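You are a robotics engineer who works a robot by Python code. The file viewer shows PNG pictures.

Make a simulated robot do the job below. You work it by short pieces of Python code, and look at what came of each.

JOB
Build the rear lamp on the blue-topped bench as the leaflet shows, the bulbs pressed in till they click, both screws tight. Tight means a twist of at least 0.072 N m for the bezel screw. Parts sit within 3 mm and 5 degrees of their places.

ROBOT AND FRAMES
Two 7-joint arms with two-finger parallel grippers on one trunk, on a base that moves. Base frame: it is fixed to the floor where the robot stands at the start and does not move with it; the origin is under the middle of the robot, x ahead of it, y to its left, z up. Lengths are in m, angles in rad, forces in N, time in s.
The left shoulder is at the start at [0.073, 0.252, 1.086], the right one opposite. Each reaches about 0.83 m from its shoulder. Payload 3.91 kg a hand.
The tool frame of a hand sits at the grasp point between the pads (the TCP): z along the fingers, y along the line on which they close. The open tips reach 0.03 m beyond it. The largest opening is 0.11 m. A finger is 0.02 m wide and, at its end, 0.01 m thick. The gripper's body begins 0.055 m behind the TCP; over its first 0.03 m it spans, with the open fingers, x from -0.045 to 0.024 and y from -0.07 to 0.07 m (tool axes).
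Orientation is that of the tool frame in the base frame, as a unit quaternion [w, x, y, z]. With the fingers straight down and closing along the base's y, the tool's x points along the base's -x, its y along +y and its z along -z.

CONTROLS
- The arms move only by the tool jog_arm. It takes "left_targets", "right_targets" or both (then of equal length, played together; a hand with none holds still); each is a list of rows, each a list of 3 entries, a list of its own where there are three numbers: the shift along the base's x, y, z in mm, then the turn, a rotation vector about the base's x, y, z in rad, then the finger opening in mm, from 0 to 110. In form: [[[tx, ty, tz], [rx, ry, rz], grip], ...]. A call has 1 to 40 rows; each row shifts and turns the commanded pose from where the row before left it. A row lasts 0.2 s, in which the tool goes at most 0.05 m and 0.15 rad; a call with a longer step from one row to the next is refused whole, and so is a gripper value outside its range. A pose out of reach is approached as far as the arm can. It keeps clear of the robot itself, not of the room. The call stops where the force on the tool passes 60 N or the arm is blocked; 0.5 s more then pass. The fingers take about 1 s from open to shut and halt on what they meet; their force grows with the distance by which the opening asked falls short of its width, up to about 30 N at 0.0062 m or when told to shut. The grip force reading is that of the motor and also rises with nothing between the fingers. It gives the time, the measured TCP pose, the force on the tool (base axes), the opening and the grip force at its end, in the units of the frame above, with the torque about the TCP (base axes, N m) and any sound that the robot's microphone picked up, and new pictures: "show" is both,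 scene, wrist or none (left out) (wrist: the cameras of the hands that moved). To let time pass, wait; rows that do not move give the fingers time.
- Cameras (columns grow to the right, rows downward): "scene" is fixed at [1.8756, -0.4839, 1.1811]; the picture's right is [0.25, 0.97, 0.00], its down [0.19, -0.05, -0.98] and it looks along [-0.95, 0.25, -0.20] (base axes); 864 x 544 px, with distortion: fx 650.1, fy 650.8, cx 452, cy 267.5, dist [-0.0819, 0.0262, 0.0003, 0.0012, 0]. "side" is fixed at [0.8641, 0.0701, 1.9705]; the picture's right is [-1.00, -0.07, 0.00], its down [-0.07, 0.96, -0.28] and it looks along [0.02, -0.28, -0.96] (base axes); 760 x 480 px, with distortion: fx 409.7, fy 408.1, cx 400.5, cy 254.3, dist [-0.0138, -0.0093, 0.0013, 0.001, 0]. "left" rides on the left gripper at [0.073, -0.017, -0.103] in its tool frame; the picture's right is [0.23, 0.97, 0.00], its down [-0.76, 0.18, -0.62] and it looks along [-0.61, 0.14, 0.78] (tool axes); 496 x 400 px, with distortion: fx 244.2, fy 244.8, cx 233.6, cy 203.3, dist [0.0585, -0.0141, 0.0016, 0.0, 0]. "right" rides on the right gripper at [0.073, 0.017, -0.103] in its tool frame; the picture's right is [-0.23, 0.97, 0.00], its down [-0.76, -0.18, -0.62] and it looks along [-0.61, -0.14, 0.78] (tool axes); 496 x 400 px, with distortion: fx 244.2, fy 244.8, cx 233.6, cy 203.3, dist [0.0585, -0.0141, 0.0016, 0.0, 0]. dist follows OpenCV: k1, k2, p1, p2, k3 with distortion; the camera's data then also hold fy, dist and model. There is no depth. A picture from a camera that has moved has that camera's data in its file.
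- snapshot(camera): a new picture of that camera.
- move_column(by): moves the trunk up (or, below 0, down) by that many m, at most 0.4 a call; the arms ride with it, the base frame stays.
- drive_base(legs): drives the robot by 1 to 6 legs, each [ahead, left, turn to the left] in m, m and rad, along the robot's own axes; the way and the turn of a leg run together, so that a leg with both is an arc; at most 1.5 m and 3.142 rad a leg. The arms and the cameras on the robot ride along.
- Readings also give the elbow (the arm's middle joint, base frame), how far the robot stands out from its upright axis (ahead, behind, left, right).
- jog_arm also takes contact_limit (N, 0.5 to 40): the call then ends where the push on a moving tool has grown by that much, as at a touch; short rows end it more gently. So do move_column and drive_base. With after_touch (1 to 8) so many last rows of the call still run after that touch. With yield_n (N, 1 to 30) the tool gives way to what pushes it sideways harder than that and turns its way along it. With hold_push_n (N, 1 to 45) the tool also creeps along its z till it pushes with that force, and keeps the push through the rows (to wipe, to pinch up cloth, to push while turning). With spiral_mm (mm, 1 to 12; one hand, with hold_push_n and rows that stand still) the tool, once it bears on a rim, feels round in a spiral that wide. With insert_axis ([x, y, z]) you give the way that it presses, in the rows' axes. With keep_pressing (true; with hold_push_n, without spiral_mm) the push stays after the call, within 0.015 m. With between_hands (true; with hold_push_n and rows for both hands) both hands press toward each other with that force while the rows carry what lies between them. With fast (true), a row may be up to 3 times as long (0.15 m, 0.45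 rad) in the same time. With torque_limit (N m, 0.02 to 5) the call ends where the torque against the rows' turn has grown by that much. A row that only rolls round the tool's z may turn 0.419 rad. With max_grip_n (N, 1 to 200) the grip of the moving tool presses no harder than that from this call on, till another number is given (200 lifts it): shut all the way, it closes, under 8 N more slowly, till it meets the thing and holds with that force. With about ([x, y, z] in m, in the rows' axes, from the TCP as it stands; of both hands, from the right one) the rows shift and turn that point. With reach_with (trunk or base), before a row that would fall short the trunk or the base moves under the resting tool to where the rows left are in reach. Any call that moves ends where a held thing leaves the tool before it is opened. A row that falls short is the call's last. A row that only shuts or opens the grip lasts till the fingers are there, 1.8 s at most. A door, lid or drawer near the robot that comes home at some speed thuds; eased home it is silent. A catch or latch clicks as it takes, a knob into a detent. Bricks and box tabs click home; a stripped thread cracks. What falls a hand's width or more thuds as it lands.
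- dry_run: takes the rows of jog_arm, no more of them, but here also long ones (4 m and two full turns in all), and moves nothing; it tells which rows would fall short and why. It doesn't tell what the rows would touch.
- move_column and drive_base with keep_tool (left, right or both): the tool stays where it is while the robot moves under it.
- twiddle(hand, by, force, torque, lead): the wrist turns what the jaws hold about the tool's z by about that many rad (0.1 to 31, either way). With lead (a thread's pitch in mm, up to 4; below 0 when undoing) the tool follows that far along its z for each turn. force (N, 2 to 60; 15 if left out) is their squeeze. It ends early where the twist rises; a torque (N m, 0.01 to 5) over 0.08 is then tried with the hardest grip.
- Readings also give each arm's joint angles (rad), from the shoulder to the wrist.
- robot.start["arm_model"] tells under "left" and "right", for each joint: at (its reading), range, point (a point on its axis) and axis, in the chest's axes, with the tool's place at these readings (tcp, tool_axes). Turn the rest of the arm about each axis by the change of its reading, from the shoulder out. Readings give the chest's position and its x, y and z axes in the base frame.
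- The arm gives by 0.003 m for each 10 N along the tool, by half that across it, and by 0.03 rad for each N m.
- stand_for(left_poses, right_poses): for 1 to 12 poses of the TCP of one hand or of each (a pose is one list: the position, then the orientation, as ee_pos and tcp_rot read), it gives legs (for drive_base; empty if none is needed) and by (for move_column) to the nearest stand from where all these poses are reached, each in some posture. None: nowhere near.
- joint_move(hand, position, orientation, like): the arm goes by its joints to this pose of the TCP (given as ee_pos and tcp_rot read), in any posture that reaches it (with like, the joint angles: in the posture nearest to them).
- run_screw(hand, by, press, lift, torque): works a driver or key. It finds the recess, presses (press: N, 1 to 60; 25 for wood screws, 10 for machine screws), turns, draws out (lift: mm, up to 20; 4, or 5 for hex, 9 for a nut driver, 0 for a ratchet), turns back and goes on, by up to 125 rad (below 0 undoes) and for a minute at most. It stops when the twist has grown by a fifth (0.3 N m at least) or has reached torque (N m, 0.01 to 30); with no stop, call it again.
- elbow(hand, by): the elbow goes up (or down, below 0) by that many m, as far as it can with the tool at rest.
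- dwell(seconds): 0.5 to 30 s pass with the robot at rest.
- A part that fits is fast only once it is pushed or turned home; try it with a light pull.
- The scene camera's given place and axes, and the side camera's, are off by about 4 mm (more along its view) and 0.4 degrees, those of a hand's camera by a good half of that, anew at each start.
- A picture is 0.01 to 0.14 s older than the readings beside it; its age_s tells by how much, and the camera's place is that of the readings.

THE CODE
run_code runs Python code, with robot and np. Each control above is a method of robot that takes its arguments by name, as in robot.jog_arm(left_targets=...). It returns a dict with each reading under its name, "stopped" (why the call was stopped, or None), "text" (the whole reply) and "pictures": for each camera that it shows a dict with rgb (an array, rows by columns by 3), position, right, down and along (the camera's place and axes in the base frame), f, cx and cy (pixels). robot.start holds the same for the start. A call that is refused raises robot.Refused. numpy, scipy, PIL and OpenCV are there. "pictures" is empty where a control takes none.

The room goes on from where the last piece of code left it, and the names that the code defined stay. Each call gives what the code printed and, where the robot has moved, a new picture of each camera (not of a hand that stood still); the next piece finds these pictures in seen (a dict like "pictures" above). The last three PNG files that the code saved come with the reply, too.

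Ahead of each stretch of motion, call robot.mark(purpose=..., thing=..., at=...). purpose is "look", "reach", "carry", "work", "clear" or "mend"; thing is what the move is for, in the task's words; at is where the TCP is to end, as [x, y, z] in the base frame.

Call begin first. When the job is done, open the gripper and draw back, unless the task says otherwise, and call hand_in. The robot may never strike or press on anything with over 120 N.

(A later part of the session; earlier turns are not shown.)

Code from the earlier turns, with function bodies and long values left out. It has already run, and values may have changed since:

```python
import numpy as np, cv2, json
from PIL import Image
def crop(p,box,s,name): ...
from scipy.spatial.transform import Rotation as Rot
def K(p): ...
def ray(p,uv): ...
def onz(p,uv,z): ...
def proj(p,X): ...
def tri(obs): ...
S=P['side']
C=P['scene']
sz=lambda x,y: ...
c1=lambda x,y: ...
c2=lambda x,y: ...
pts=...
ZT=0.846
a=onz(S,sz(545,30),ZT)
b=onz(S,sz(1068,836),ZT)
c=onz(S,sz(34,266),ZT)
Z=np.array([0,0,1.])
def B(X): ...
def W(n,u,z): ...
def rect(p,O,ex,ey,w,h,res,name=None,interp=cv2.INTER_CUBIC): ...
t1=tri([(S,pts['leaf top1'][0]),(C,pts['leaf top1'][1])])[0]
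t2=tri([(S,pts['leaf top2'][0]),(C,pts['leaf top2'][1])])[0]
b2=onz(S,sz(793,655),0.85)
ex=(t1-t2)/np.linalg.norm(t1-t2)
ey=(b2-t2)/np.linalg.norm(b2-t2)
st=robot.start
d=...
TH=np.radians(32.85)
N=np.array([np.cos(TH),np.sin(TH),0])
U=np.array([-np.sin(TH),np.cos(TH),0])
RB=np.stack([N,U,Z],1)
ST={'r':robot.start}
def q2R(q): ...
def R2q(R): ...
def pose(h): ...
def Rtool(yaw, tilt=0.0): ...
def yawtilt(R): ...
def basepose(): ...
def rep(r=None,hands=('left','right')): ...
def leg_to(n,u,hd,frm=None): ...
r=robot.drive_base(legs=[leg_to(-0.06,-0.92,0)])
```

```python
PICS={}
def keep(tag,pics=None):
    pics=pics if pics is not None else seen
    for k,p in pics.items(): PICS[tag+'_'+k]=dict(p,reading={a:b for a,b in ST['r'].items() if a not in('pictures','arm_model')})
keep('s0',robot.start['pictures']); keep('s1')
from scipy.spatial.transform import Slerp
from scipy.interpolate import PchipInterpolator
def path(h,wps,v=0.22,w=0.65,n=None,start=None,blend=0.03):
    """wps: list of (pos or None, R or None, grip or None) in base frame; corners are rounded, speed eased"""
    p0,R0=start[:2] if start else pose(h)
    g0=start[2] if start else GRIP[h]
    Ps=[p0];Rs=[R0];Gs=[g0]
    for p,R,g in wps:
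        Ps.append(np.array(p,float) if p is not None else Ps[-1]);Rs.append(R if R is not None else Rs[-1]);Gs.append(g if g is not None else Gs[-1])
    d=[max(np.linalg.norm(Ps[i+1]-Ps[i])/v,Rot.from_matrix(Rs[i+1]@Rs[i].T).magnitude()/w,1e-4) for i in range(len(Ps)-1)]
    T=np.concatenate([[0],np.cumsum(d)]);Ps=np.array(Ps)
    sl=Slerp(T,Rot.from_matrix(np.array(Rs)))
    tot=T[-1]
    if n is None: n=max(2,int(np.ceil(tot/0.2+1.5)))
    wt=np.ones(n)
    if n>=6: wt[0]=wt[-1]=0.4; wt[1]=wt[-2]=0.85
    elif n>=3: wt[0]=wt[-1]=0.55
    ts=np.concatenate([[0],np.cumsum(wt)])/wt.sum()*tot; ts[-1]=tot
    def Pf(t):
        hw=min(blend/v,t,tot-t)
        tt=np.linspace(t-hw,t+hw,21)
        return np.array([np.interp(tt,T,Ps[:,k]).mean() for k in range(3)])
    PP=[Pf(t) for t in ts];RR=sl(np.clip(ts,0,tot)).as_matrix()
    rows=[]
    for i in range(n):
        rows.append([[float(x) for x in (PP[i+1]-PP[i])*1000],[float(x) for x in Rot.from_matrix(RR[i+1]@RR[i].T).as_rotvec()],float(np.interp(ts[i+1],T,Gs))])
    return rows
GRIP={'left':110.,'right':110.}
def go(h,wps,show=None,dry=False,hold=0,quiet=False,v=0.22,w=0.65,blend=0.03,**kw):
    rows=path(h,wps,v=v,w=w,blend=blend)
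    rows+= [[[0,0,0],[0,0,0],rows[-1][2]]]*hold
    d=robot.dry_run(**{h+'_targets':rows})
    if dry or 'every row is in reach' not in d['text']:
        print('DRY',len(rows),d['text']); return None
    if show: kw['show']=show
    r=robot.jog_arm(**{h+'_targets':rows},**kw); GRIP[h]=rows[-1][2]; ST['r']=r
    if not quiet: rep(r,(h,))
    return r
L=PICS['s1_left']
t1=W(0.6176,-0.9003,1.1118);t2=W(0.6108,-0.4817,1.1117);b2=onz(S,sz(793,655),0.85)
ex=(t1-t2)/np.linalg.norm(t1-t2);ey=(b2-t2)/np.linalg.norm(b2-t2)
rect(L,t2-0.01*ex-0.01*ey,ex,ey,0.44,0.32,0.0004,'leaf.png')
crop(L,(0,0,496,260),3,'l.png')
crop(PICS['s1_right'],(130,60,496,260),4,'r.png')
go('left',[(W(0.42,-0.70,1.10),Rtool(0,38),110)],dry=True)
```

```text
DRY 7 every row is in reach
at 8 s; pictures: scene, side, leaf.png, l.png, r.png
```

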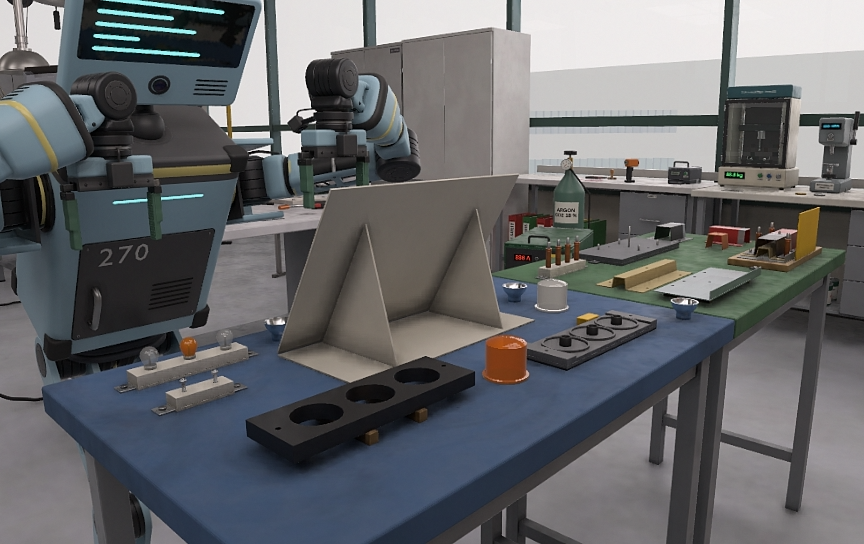

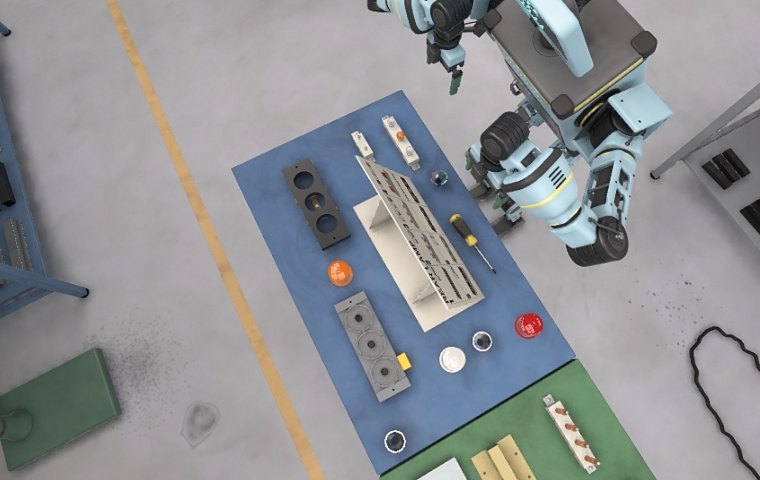

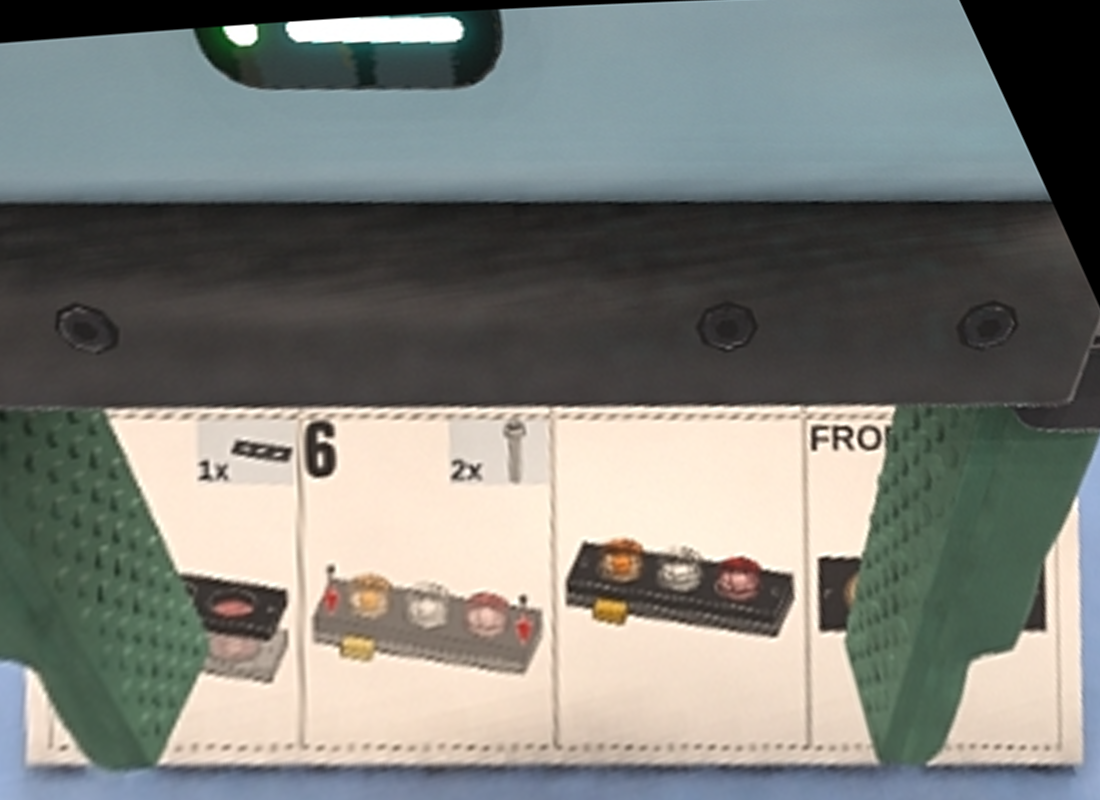

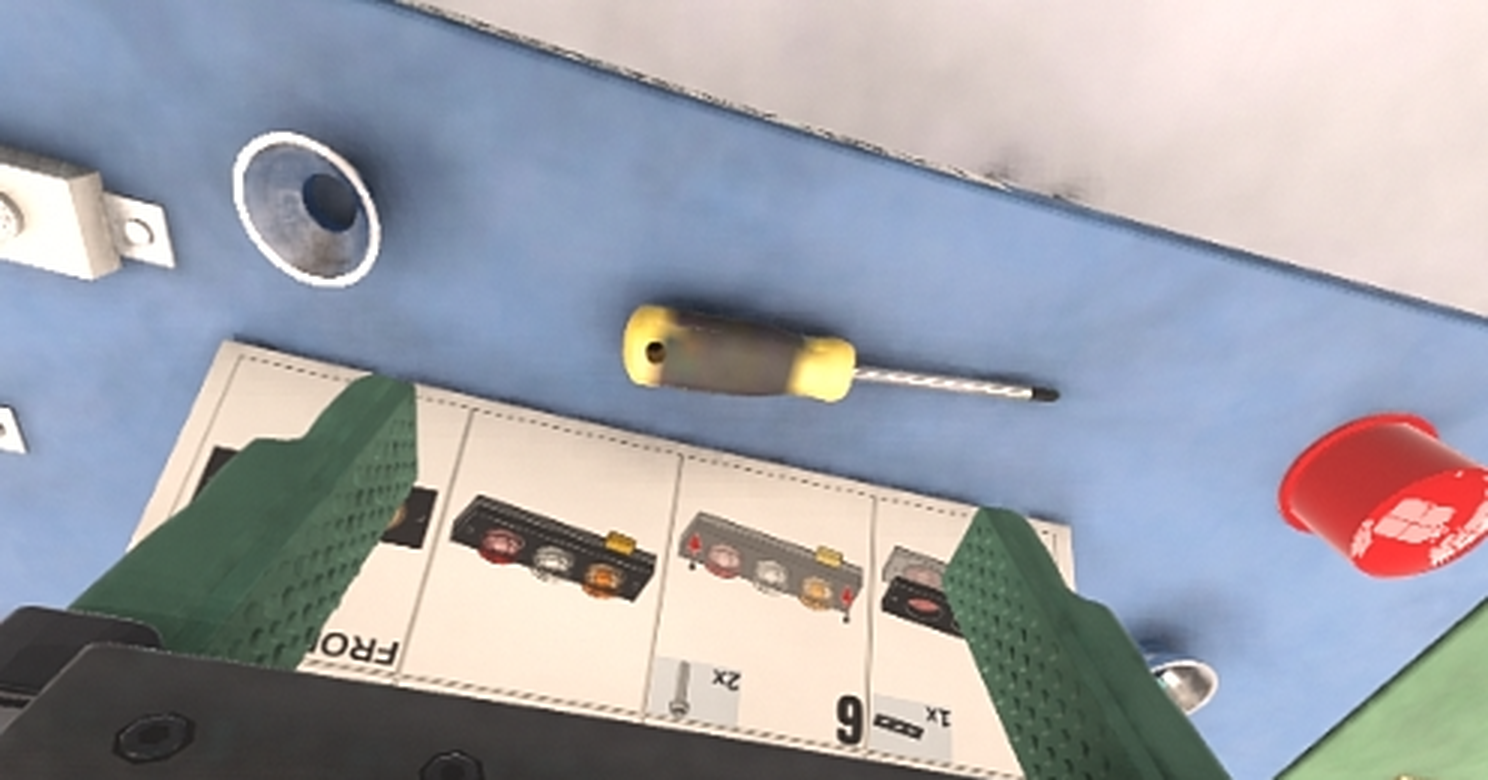

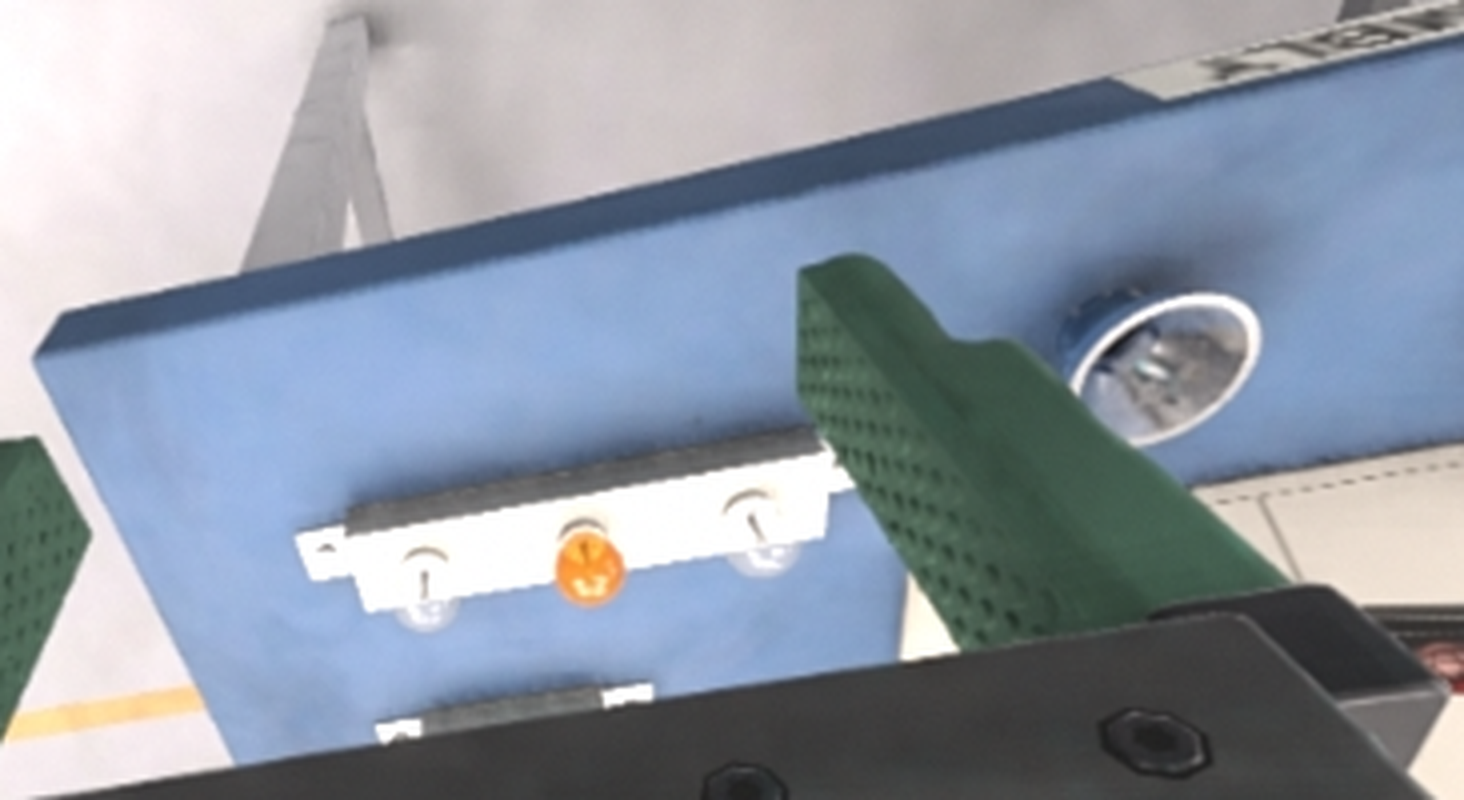

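```python
robot.mark(purpose='look',thing='leaflet',at=list(W(0.425,-0.705,1.095)))
r=go('left',[(W(0.425,-0.705,1.095),Rtool(0,38),110)],show='wrist')
keep('s2',r['pictures'])
L=PICS['s2_left']
rect(L,t2-0.01*ex-0.01*ey,ex,ey,0.44,0.32,0.0003,'leaf.png')
```

```text
t 10.3 stopped: None | base [-0.0497 -0.9211  1.1264] chest [ 0.0065 -0.9179  1.0982]
  left tcp [ 0.4249 -0.7039  1.098 ] (-0.05, 38.07, -0.01) w 0.1099 gf 0.0 F [ 0.1 -0.7  0.7] T [-0.028  0.03   0.01 ] elb [ 0.231 -0.417  1.162] q [2.403, 0.904, -1.339, 2.246, -1.78, 1.649, -1.85]
  >> left joints allow a turn about the tool's z of : [1.047, -4.887]
at 10 s; pictures: scene, left, side, leaf.png
```

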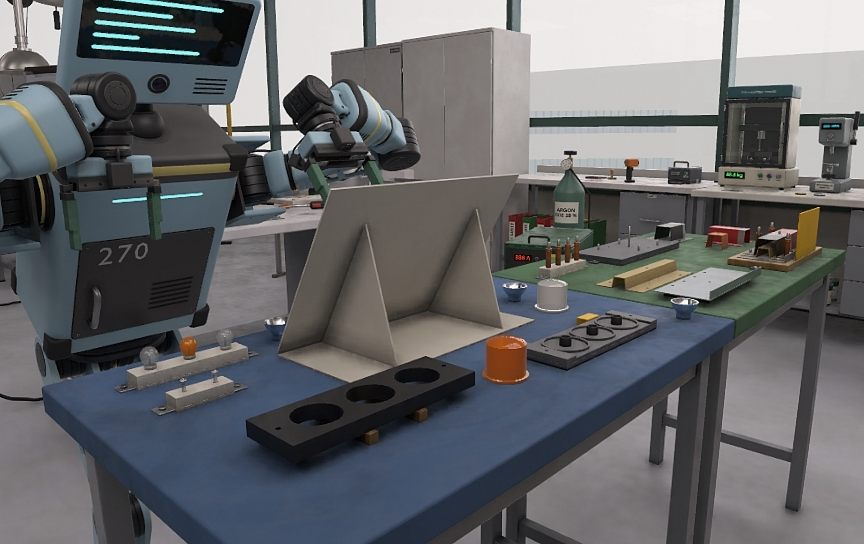

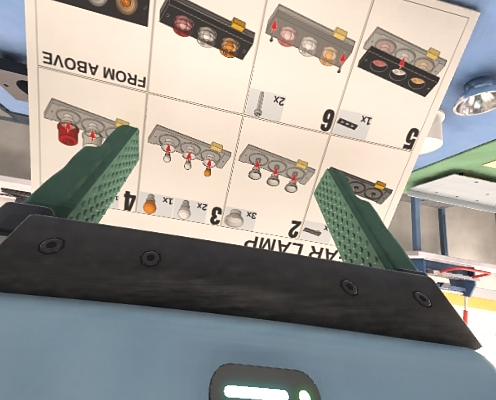

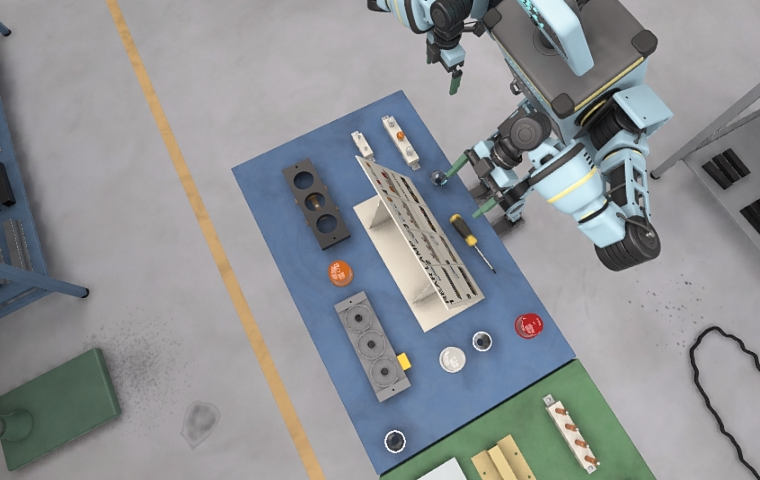

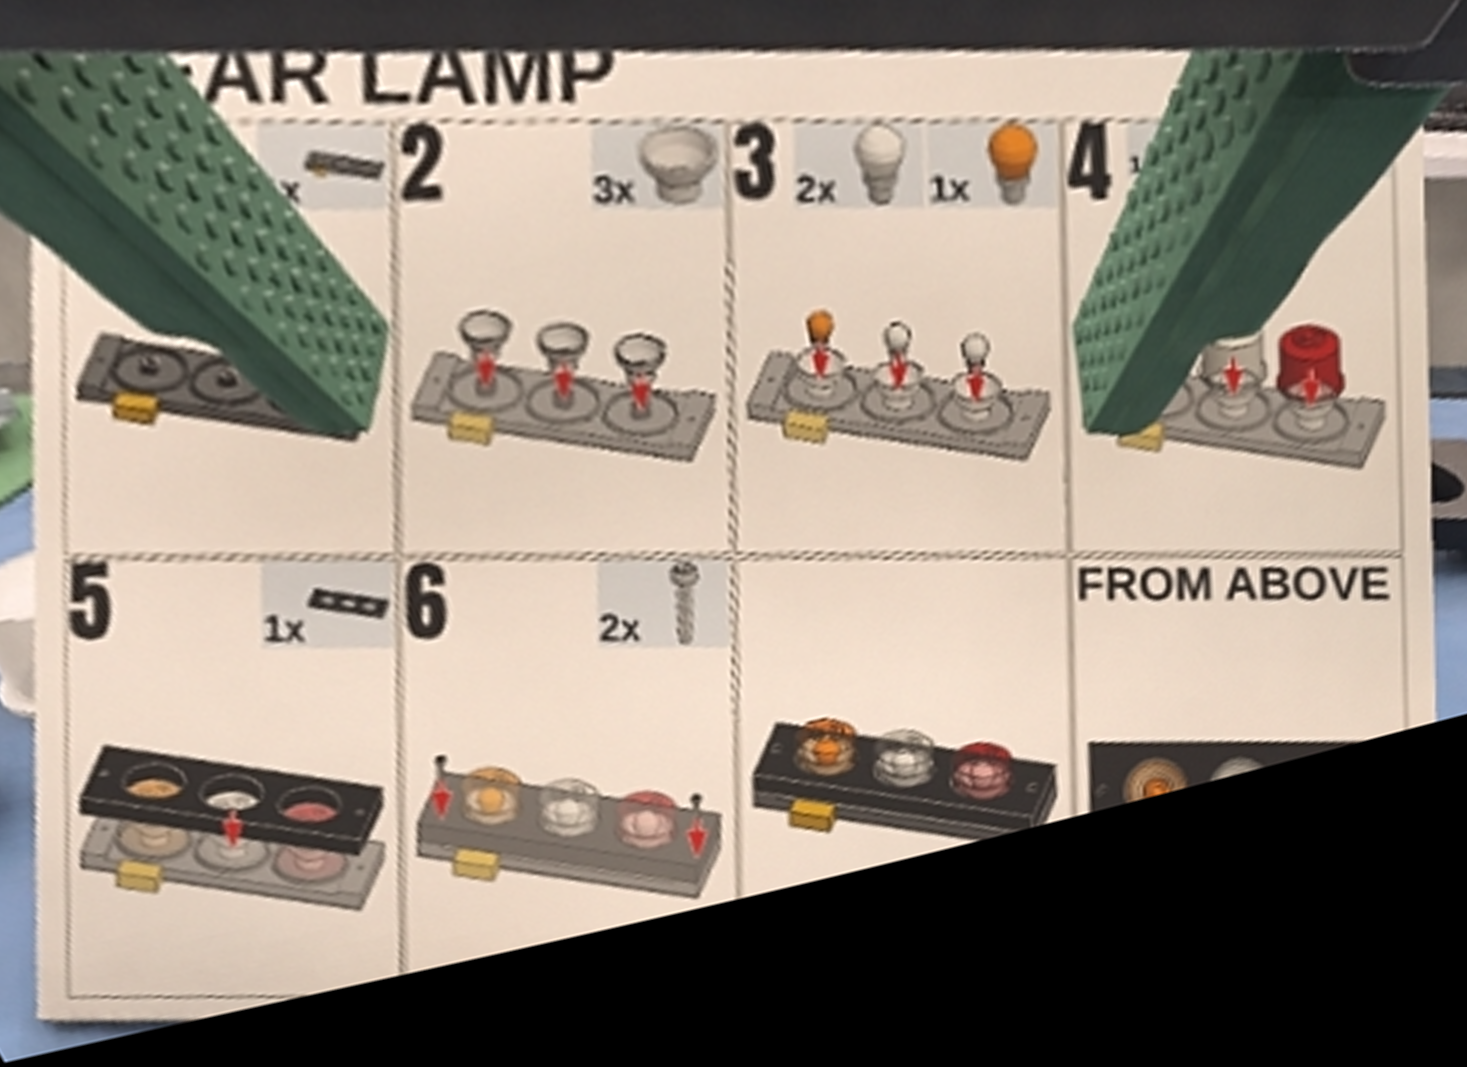

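```python
from scipy.optimize import least_squares, minimize
from scipy.ndimage import map_coordinates, gaussian_filter
def circ(c,r,n=72,ax=None):
    a=np.linspace(0,2*np.pi,n,endpoint=False)
    e1,e2=(N,U) if ax is None else ax
    return np.asarray(c)+r*(np.cos(a)[:,None]*e1+np.sin(a)[:,None]*e2)
def view(p,box,s,name=None,curves=(),points=(),gamma=1.0,grid=0):
    x0,y0,x1,y1=[int(round(v)) for v in box]
    M=np.array([[s,0,(0.5-x0)*s-0.5],[0,s,(0.5-y0)*s-0.5]],float)
    im=cv2.warpAffine(p['rgb'],M,(int((x1-x0)*s),int((y1-y0)*s)),flags=cv2.INTER_CUBIC)
    if gamma!=1: im=(255*(im/255.)**gamma).astype(np.uint8)
    f=lambda uv: uv*s+M[:,2]
    cols=[(0,255,0),(255,0,255),(255,255,0),(0,255,255),(255,80,80),(80,80,255)]
    for i,c in enumerate(curves):
        for q in f(proj(p,c)): 
            if np.all(np.abs(q)<1e4): cv2.circle(im,(int(round(q[0]*8)),int(round(q[1]*8))),8,cols[i%6],-1,cv2.LINE_AA,3)
    for i,c in enumerate(points):
        q=f(proj(p,c)[0])
        if np.all(np.abs(q)<1e4): cv2.drawMarker(im,(int(round(q[0])),int(round(q[1]))),cols[i%6],cv2.MARKER_CROSS,14,1)
    if grid:
        for x in range((x0//grid+1)*grid,x1,grid):
            X=int(round(x*s+M[0,2]));cv2.line(im,(X,0),(X,8),(255,255,0),1);cv2.putText(im,str(x),(X-12,20),0,0.4,(255,255,0),1)
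        for y in range((y0//grid+1)*grid,y1,grid):
            Y=int(round(y*s+M[1,2]));cv2.line(im,(0,Y),(8,Y),(255,255,0),1);cv2.putText(im,str(y),(10,Y+4),0,0.4,(255,255,0),1)
    if name: Image.fromarray(im).save(name)
    return im
def around(p,X,hw,s,**kw):
    u,v=proj(p,X)[0]; return view(p,(round(u)-hw,round(v)-hw,round(u)+hw,round(v)+hw),s,**kw)
def mosaic(ims,name,cols=3):
    h=max(i.shape[0] for i in ims);w=max(i.shape[1] for i in ims);rows=(len(ims)+cols-1)//cols
    M=np.zeros((rows*h,min(cols,len(ims))*w,3),np.uint8)
    for k,i in enumerate(ims): M[k//cols*h:k//cols*h+i.shape[0],k%cols*w:k%cols*w+i.shape[1]]=i
    Image.fromarray(M).save(name)
X,e=tri([(PICS['s1_left'],(307/3-.5,209/3-.5)),(PICS['s1_right'],(130+1163/4-.5,60+368/4-.5))]);print(B(X),e)
X2,e=tri([(PICS['s1_left'],(307/3-.5,209/3-.5)),(PICS['s1_right'],(130+1163/4-.5,60+368/4-.5)),(S,sz(657,293)),(C,c1(740,243))]);print(B(X2),e)
robot.mark(purpose='reach',thing='reflector in front of the leaflet',at=list(X+[0,0,0.015]))
r=go('left',[(W(B(X)[0],B(X)[1],0.945),Rtool(0,0),75)],show='wrist')
keep('s3',r['pictures'])
mosaic([around(PICS[k],X,hw,250/hw,curves=[circ(X,0.0235)]) for k,hw in [('s1_left',40),('s1_right',40),('s3_left',70),('s0_side',20),('s0_scene',25)]],'m.png')
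```

```text
[ 0.4003 -0.8512  0.8835] [0.0004, 0.0004]
[ 0.3984 -0.8526  0.8806] [0.0024, 0.004, 0.0047, 0.0073]
t 12.4 stopped: None | base [-0.0498 -0.9211  1.1264] chest [ 0.0062 -0.9183  1.1006]
  left tcp [ 0.4011 -0.8489  0.9408] (0.39, -0.14, -0.08) w 0.0748 gf 0.1 F [-0.5 -0.8 -1.4] T [-0.011 -0.017  0.01 ] elb [ 0.331 -0.551  1.108] q [2.149, 0.422, -1.503, 1.88, -1.501, 1.642, -1.696]
  >> left joints allow a turn about the tool's z of : [1.222, -4.712]
at 13 s; pictures: scene, left, side, m.png
```

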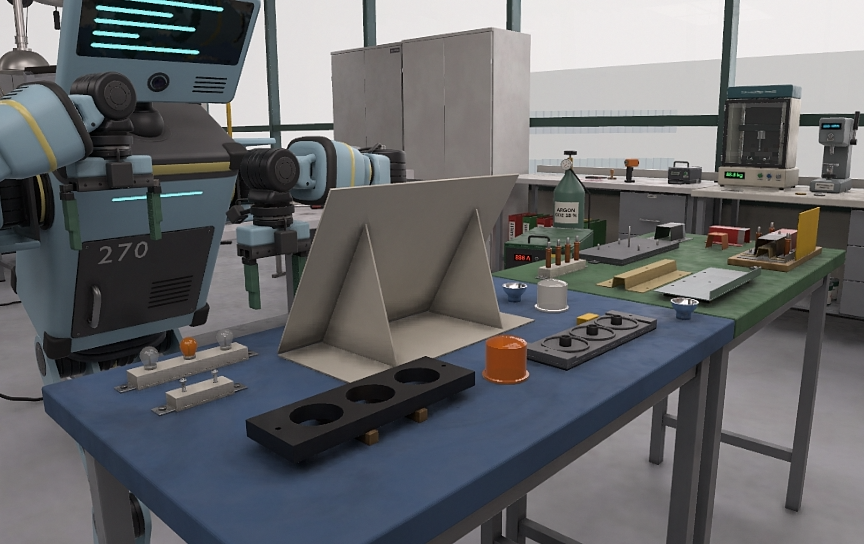

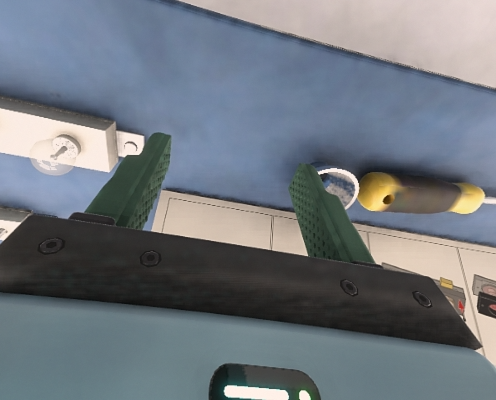

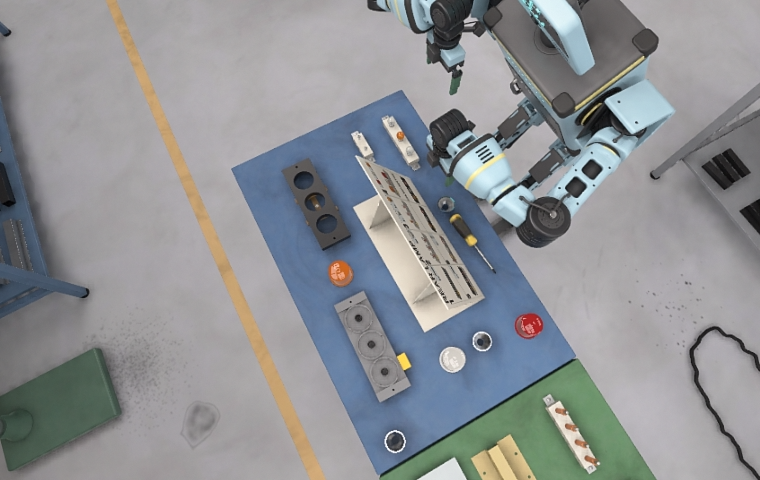

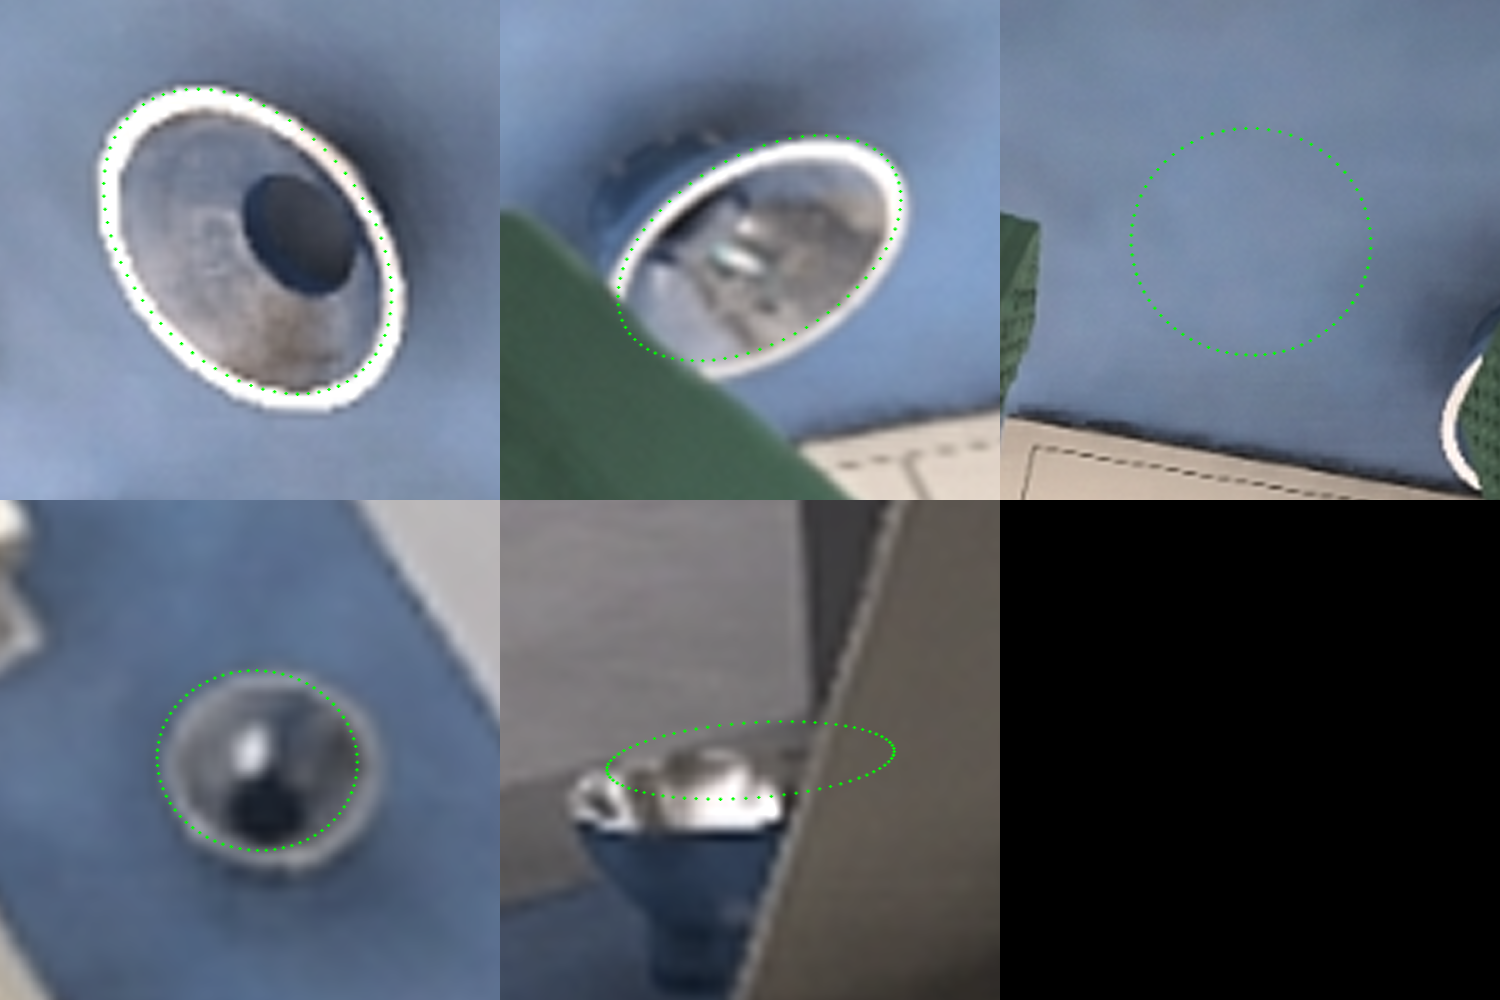

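```python
def snap(tag,cams=('left','right','side','scene')):
    for c in cams:
        r=robot.snapshot(camera=c); keep(tag,r['pictures'])
    return r
r=snap('s4');print(r.keys(),r['text'][:300])
Xn=onz(PICS['s4_side'],(446,205),0.878);print(B(Xn))
ims=[around(PICS[k],Xn,hw,250/hw,curves=[circ(Xn,0.024)],grid=10) for k,hw in [('s3_left',60),('s4_left',60),('s4_right',60),('s2_side',30),('s3_side',30),('s4_side',30)]]
mosaic(ims,'m.png')
d=np.abs(PICS['s4_side']['rgb'].astype(int)-PICS['s0_side']['rgb'].astype(int)).sum(2)
Image.fromarray(np.clip(d*2,0,255).astype(np.uint8)).resize((1520,960)).save('d.png')
```

```text
dict_keys(['stopped', 'text', 'taken', 'pictures']) taken
[ 0.4222 -0.7614  0.878 ]
Traceback (most recent call last):
  File "code9", line 8, in <module>
    ims=[around(PICS[k],Xn,hw,250/hw,curves=[circ(Xn,0.024)],grid=10) for k,hw in [('s3_left',60),('s4_left',60),('s4_right',60),('s2_side',30),('s3_side',30),('s4_side',30)]]
                ~~~~^^^
KeyError: 's2_side'
at 13 s; pictures: none, as the robot has not moved
```

```python
ims=[around(PICS[k],Xn,hw,250/hw,curves=[circ(Xn,0.024)],grid=10) for k,hw in [('s3_left',60),('s4_left',60),('s4_right',60),('s1_side',30),('s4_side',30),('s1_left',60)]]
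mosaic(ims,'m.png')
d=np.abs(PICS['s4_side']['rgb'].astype(int)-PICS['s0_side']['rgb'].astype(int)).sum(2)
Image.fromarray(np.clip(d*2,0,255).astype(np.uint8)).resize((1520,960)).save('d.png')
view(PICS['s4_left'],(0,60,496,280),3,'l.png',grid=20)
```

```text
at 13 s; pictures: m.png, d.png, l.png
```

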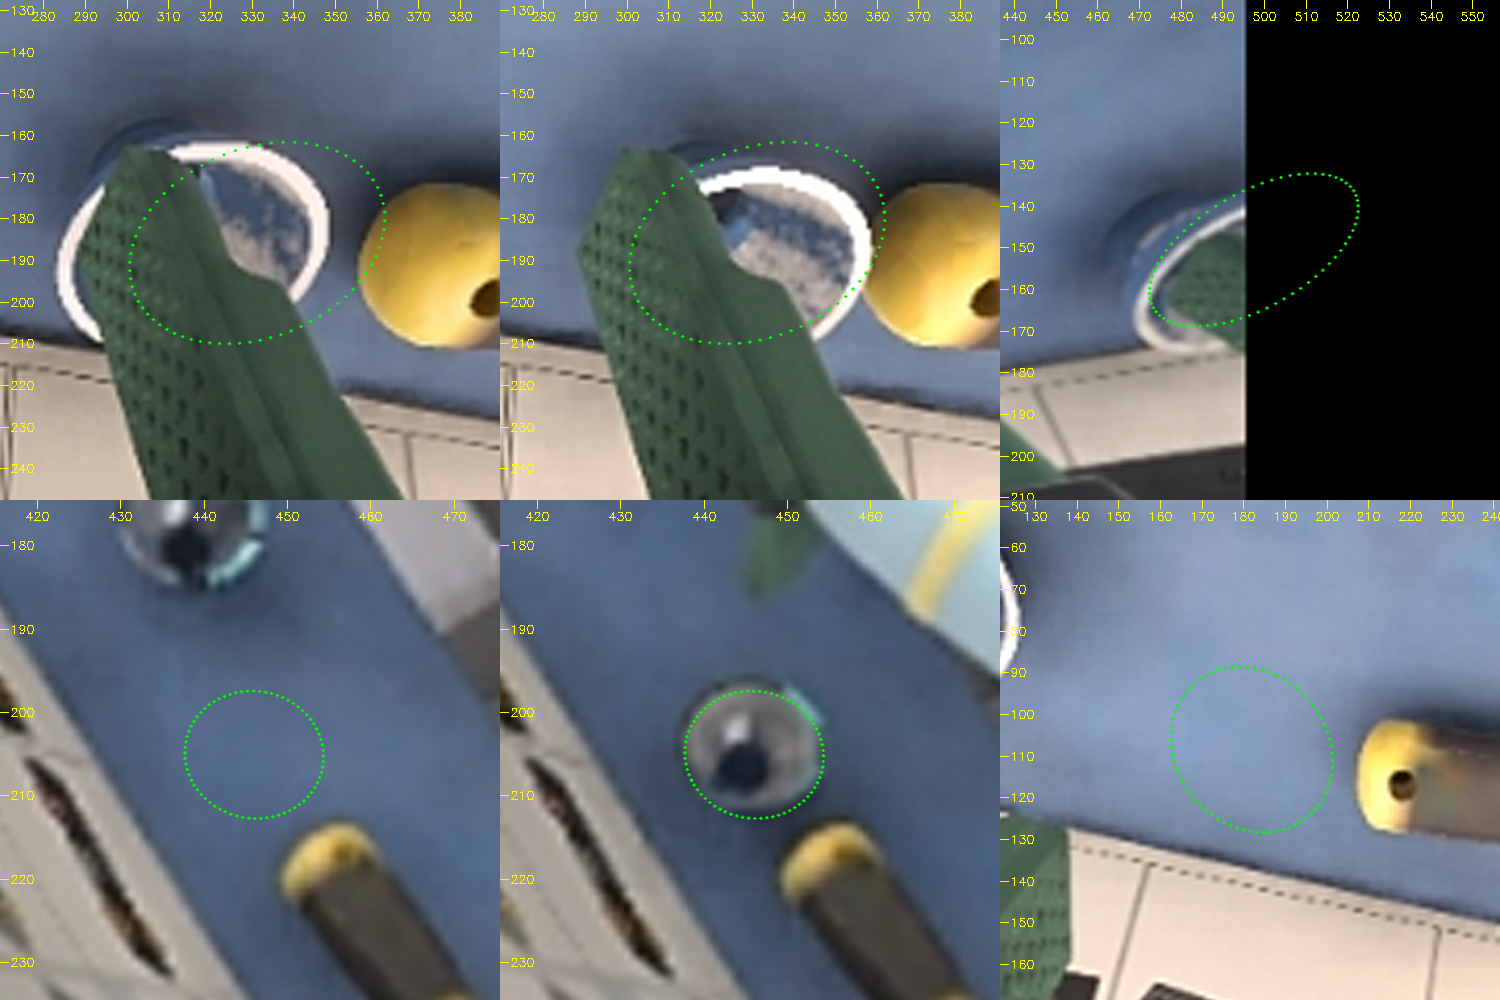

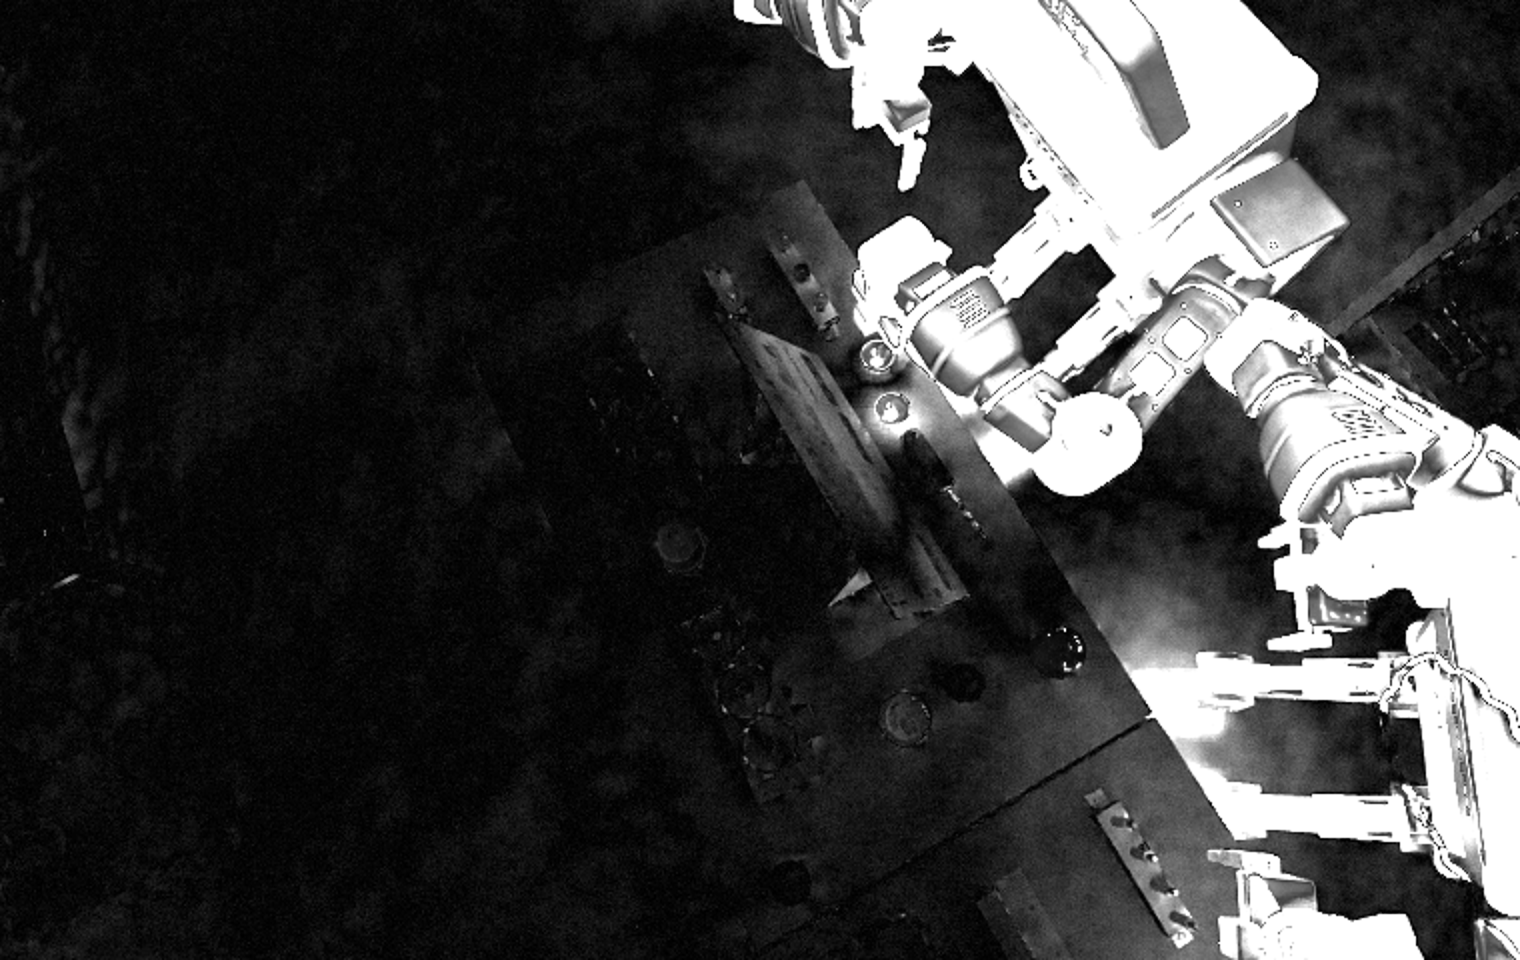

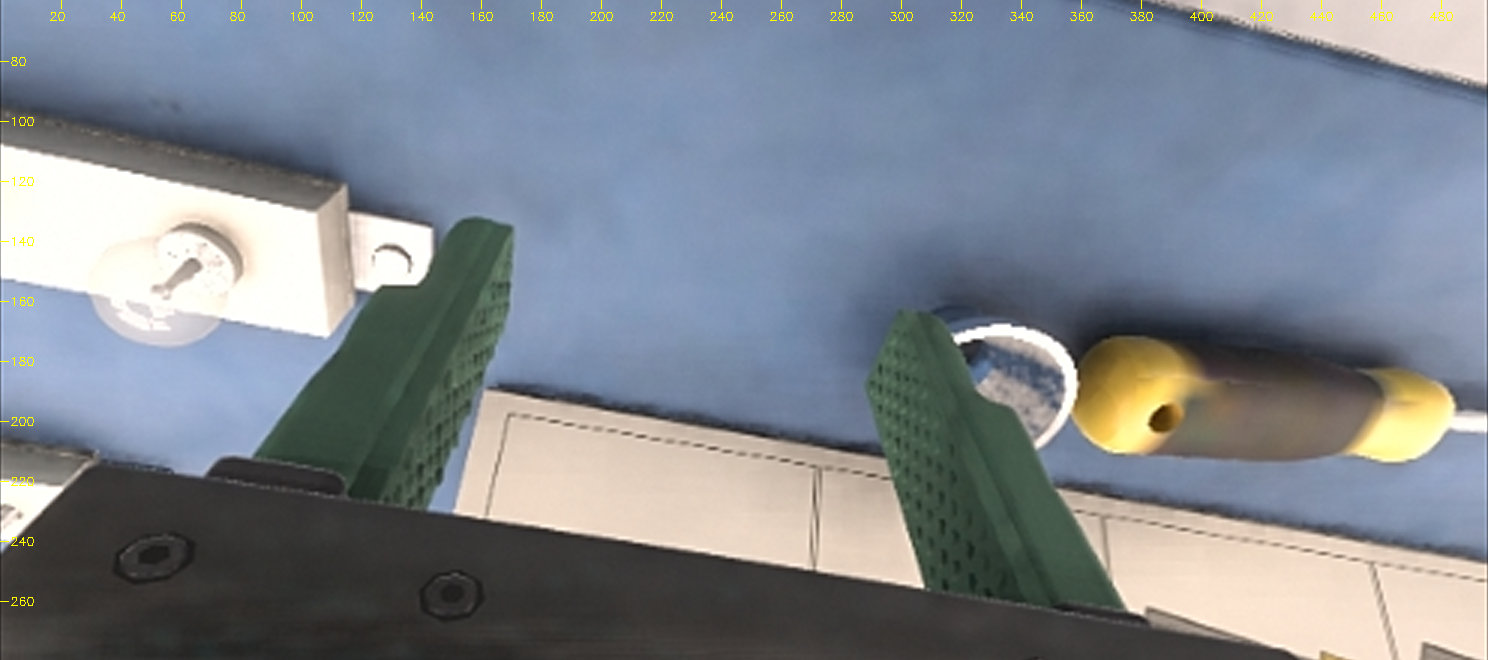

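```python
snap('s5',('left','side'))
print('change',np.abs(cv2.GaussianBlur(PICS['s5_left']['rgb'],(5,5),0).astype(int)-cv2.GaussianBlur(PICS['s4_left']['rgb'],(5,5),0).astype(int))[150:220,300:370].max())
def toolof(p,h):
    r=p['reading']; return np.array(r[h+'_ee_pos']),q2R(r[h+'_tcp_rot']),r[h+'_gripper_width']
def camtool(p,h):
    t,R,w=toolof(p,h); return R.T@(p['position']-t),R.T@np.stack([p['right'],p['down'],p['along']],1)
for k in ['s0_left','s1_left','s2_left','s4_left','s0_right','s1_right']:
    a,b=camtool(PICS[k],k.split('_')[1]);print(k,a,b.T.ravel())
def fingers(p,h):
    t,R,w=toolof(p,h);cs=[]
    for s in(-1,1):
        P_=[[0.01,s*w/2,-0.02],[0.01,s*w/2,0.03],[-0.01,s*w/2,0.03],[-0.01,s*w/2,-0.02]]
        Q_=[[0.01,s*w/2,0.03],[0.01,s*(w/2+0.01),0.03],[0.01,s*(w/2+0.01),0.01]]
        pl=np.concatenate([np.linspace(a,b,12) for PP in(P_,Q_) for a,b in zip(PP[:-1],PP[1:])])
        cs.append(t+pl@R.T)
    return cs
ims=[view(PICS[k],b,6,curves=fingers(PICS[k],k.split('_')[1]),grid=10,gamma=0.7) for k,b in [('s1_left',(80,110,170,210)),('s1_left',(295,150,385,250)),('s4_left',(110,115,200,215)),('s4_left',(270,145,360,245)),('s0_right',(90,150,180,250)),('s0_right',(305,105,395,205))]]
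mosaic(ims,'m.png')
```

```text
change 10
s0_left [-0.038   0.6652 -0.1033] [-0.3548  0.9349 -0.0003 -0.7303 -0.2773 -0.6242 -0.5837 -0.2212  0.7813]
s1_left [ 0.0727 -0.0171 -0.1031] [ 0.2285  0.9735  0.     -0.7609  0.1786 -0.6238 -0.6074  0.1425  0.7815]
s2_left [ 0.0731 -0.0165 -0.1012] [ 0.2288  0.9734  0.0024 -0.7611  0.1804 -0.6229 -0.6069  0.1407  0.7823]
s4_left [ 0.0737 -0.0164 -0.1039] [ 0.2234  0.9747 -0.0011 -0.762   0.1741 -0.6237 -0.6078  0.1402  0.7816]
s0_right [ 0.1214  0.8092 -0.1032] [-0.7342  0.679  -0.0002 -0.5305 -0.5738 -0.6241 -0.4239 -0.458   0.7814]
s1_right [ 0.0714  0.0165 -0.1045] [-0.2294  0.9734  0.001  -0.7605 -0.1786 -0.6242 -0.6074 -0.1441  0.7812]
at 13 s; pictures: m.png
```

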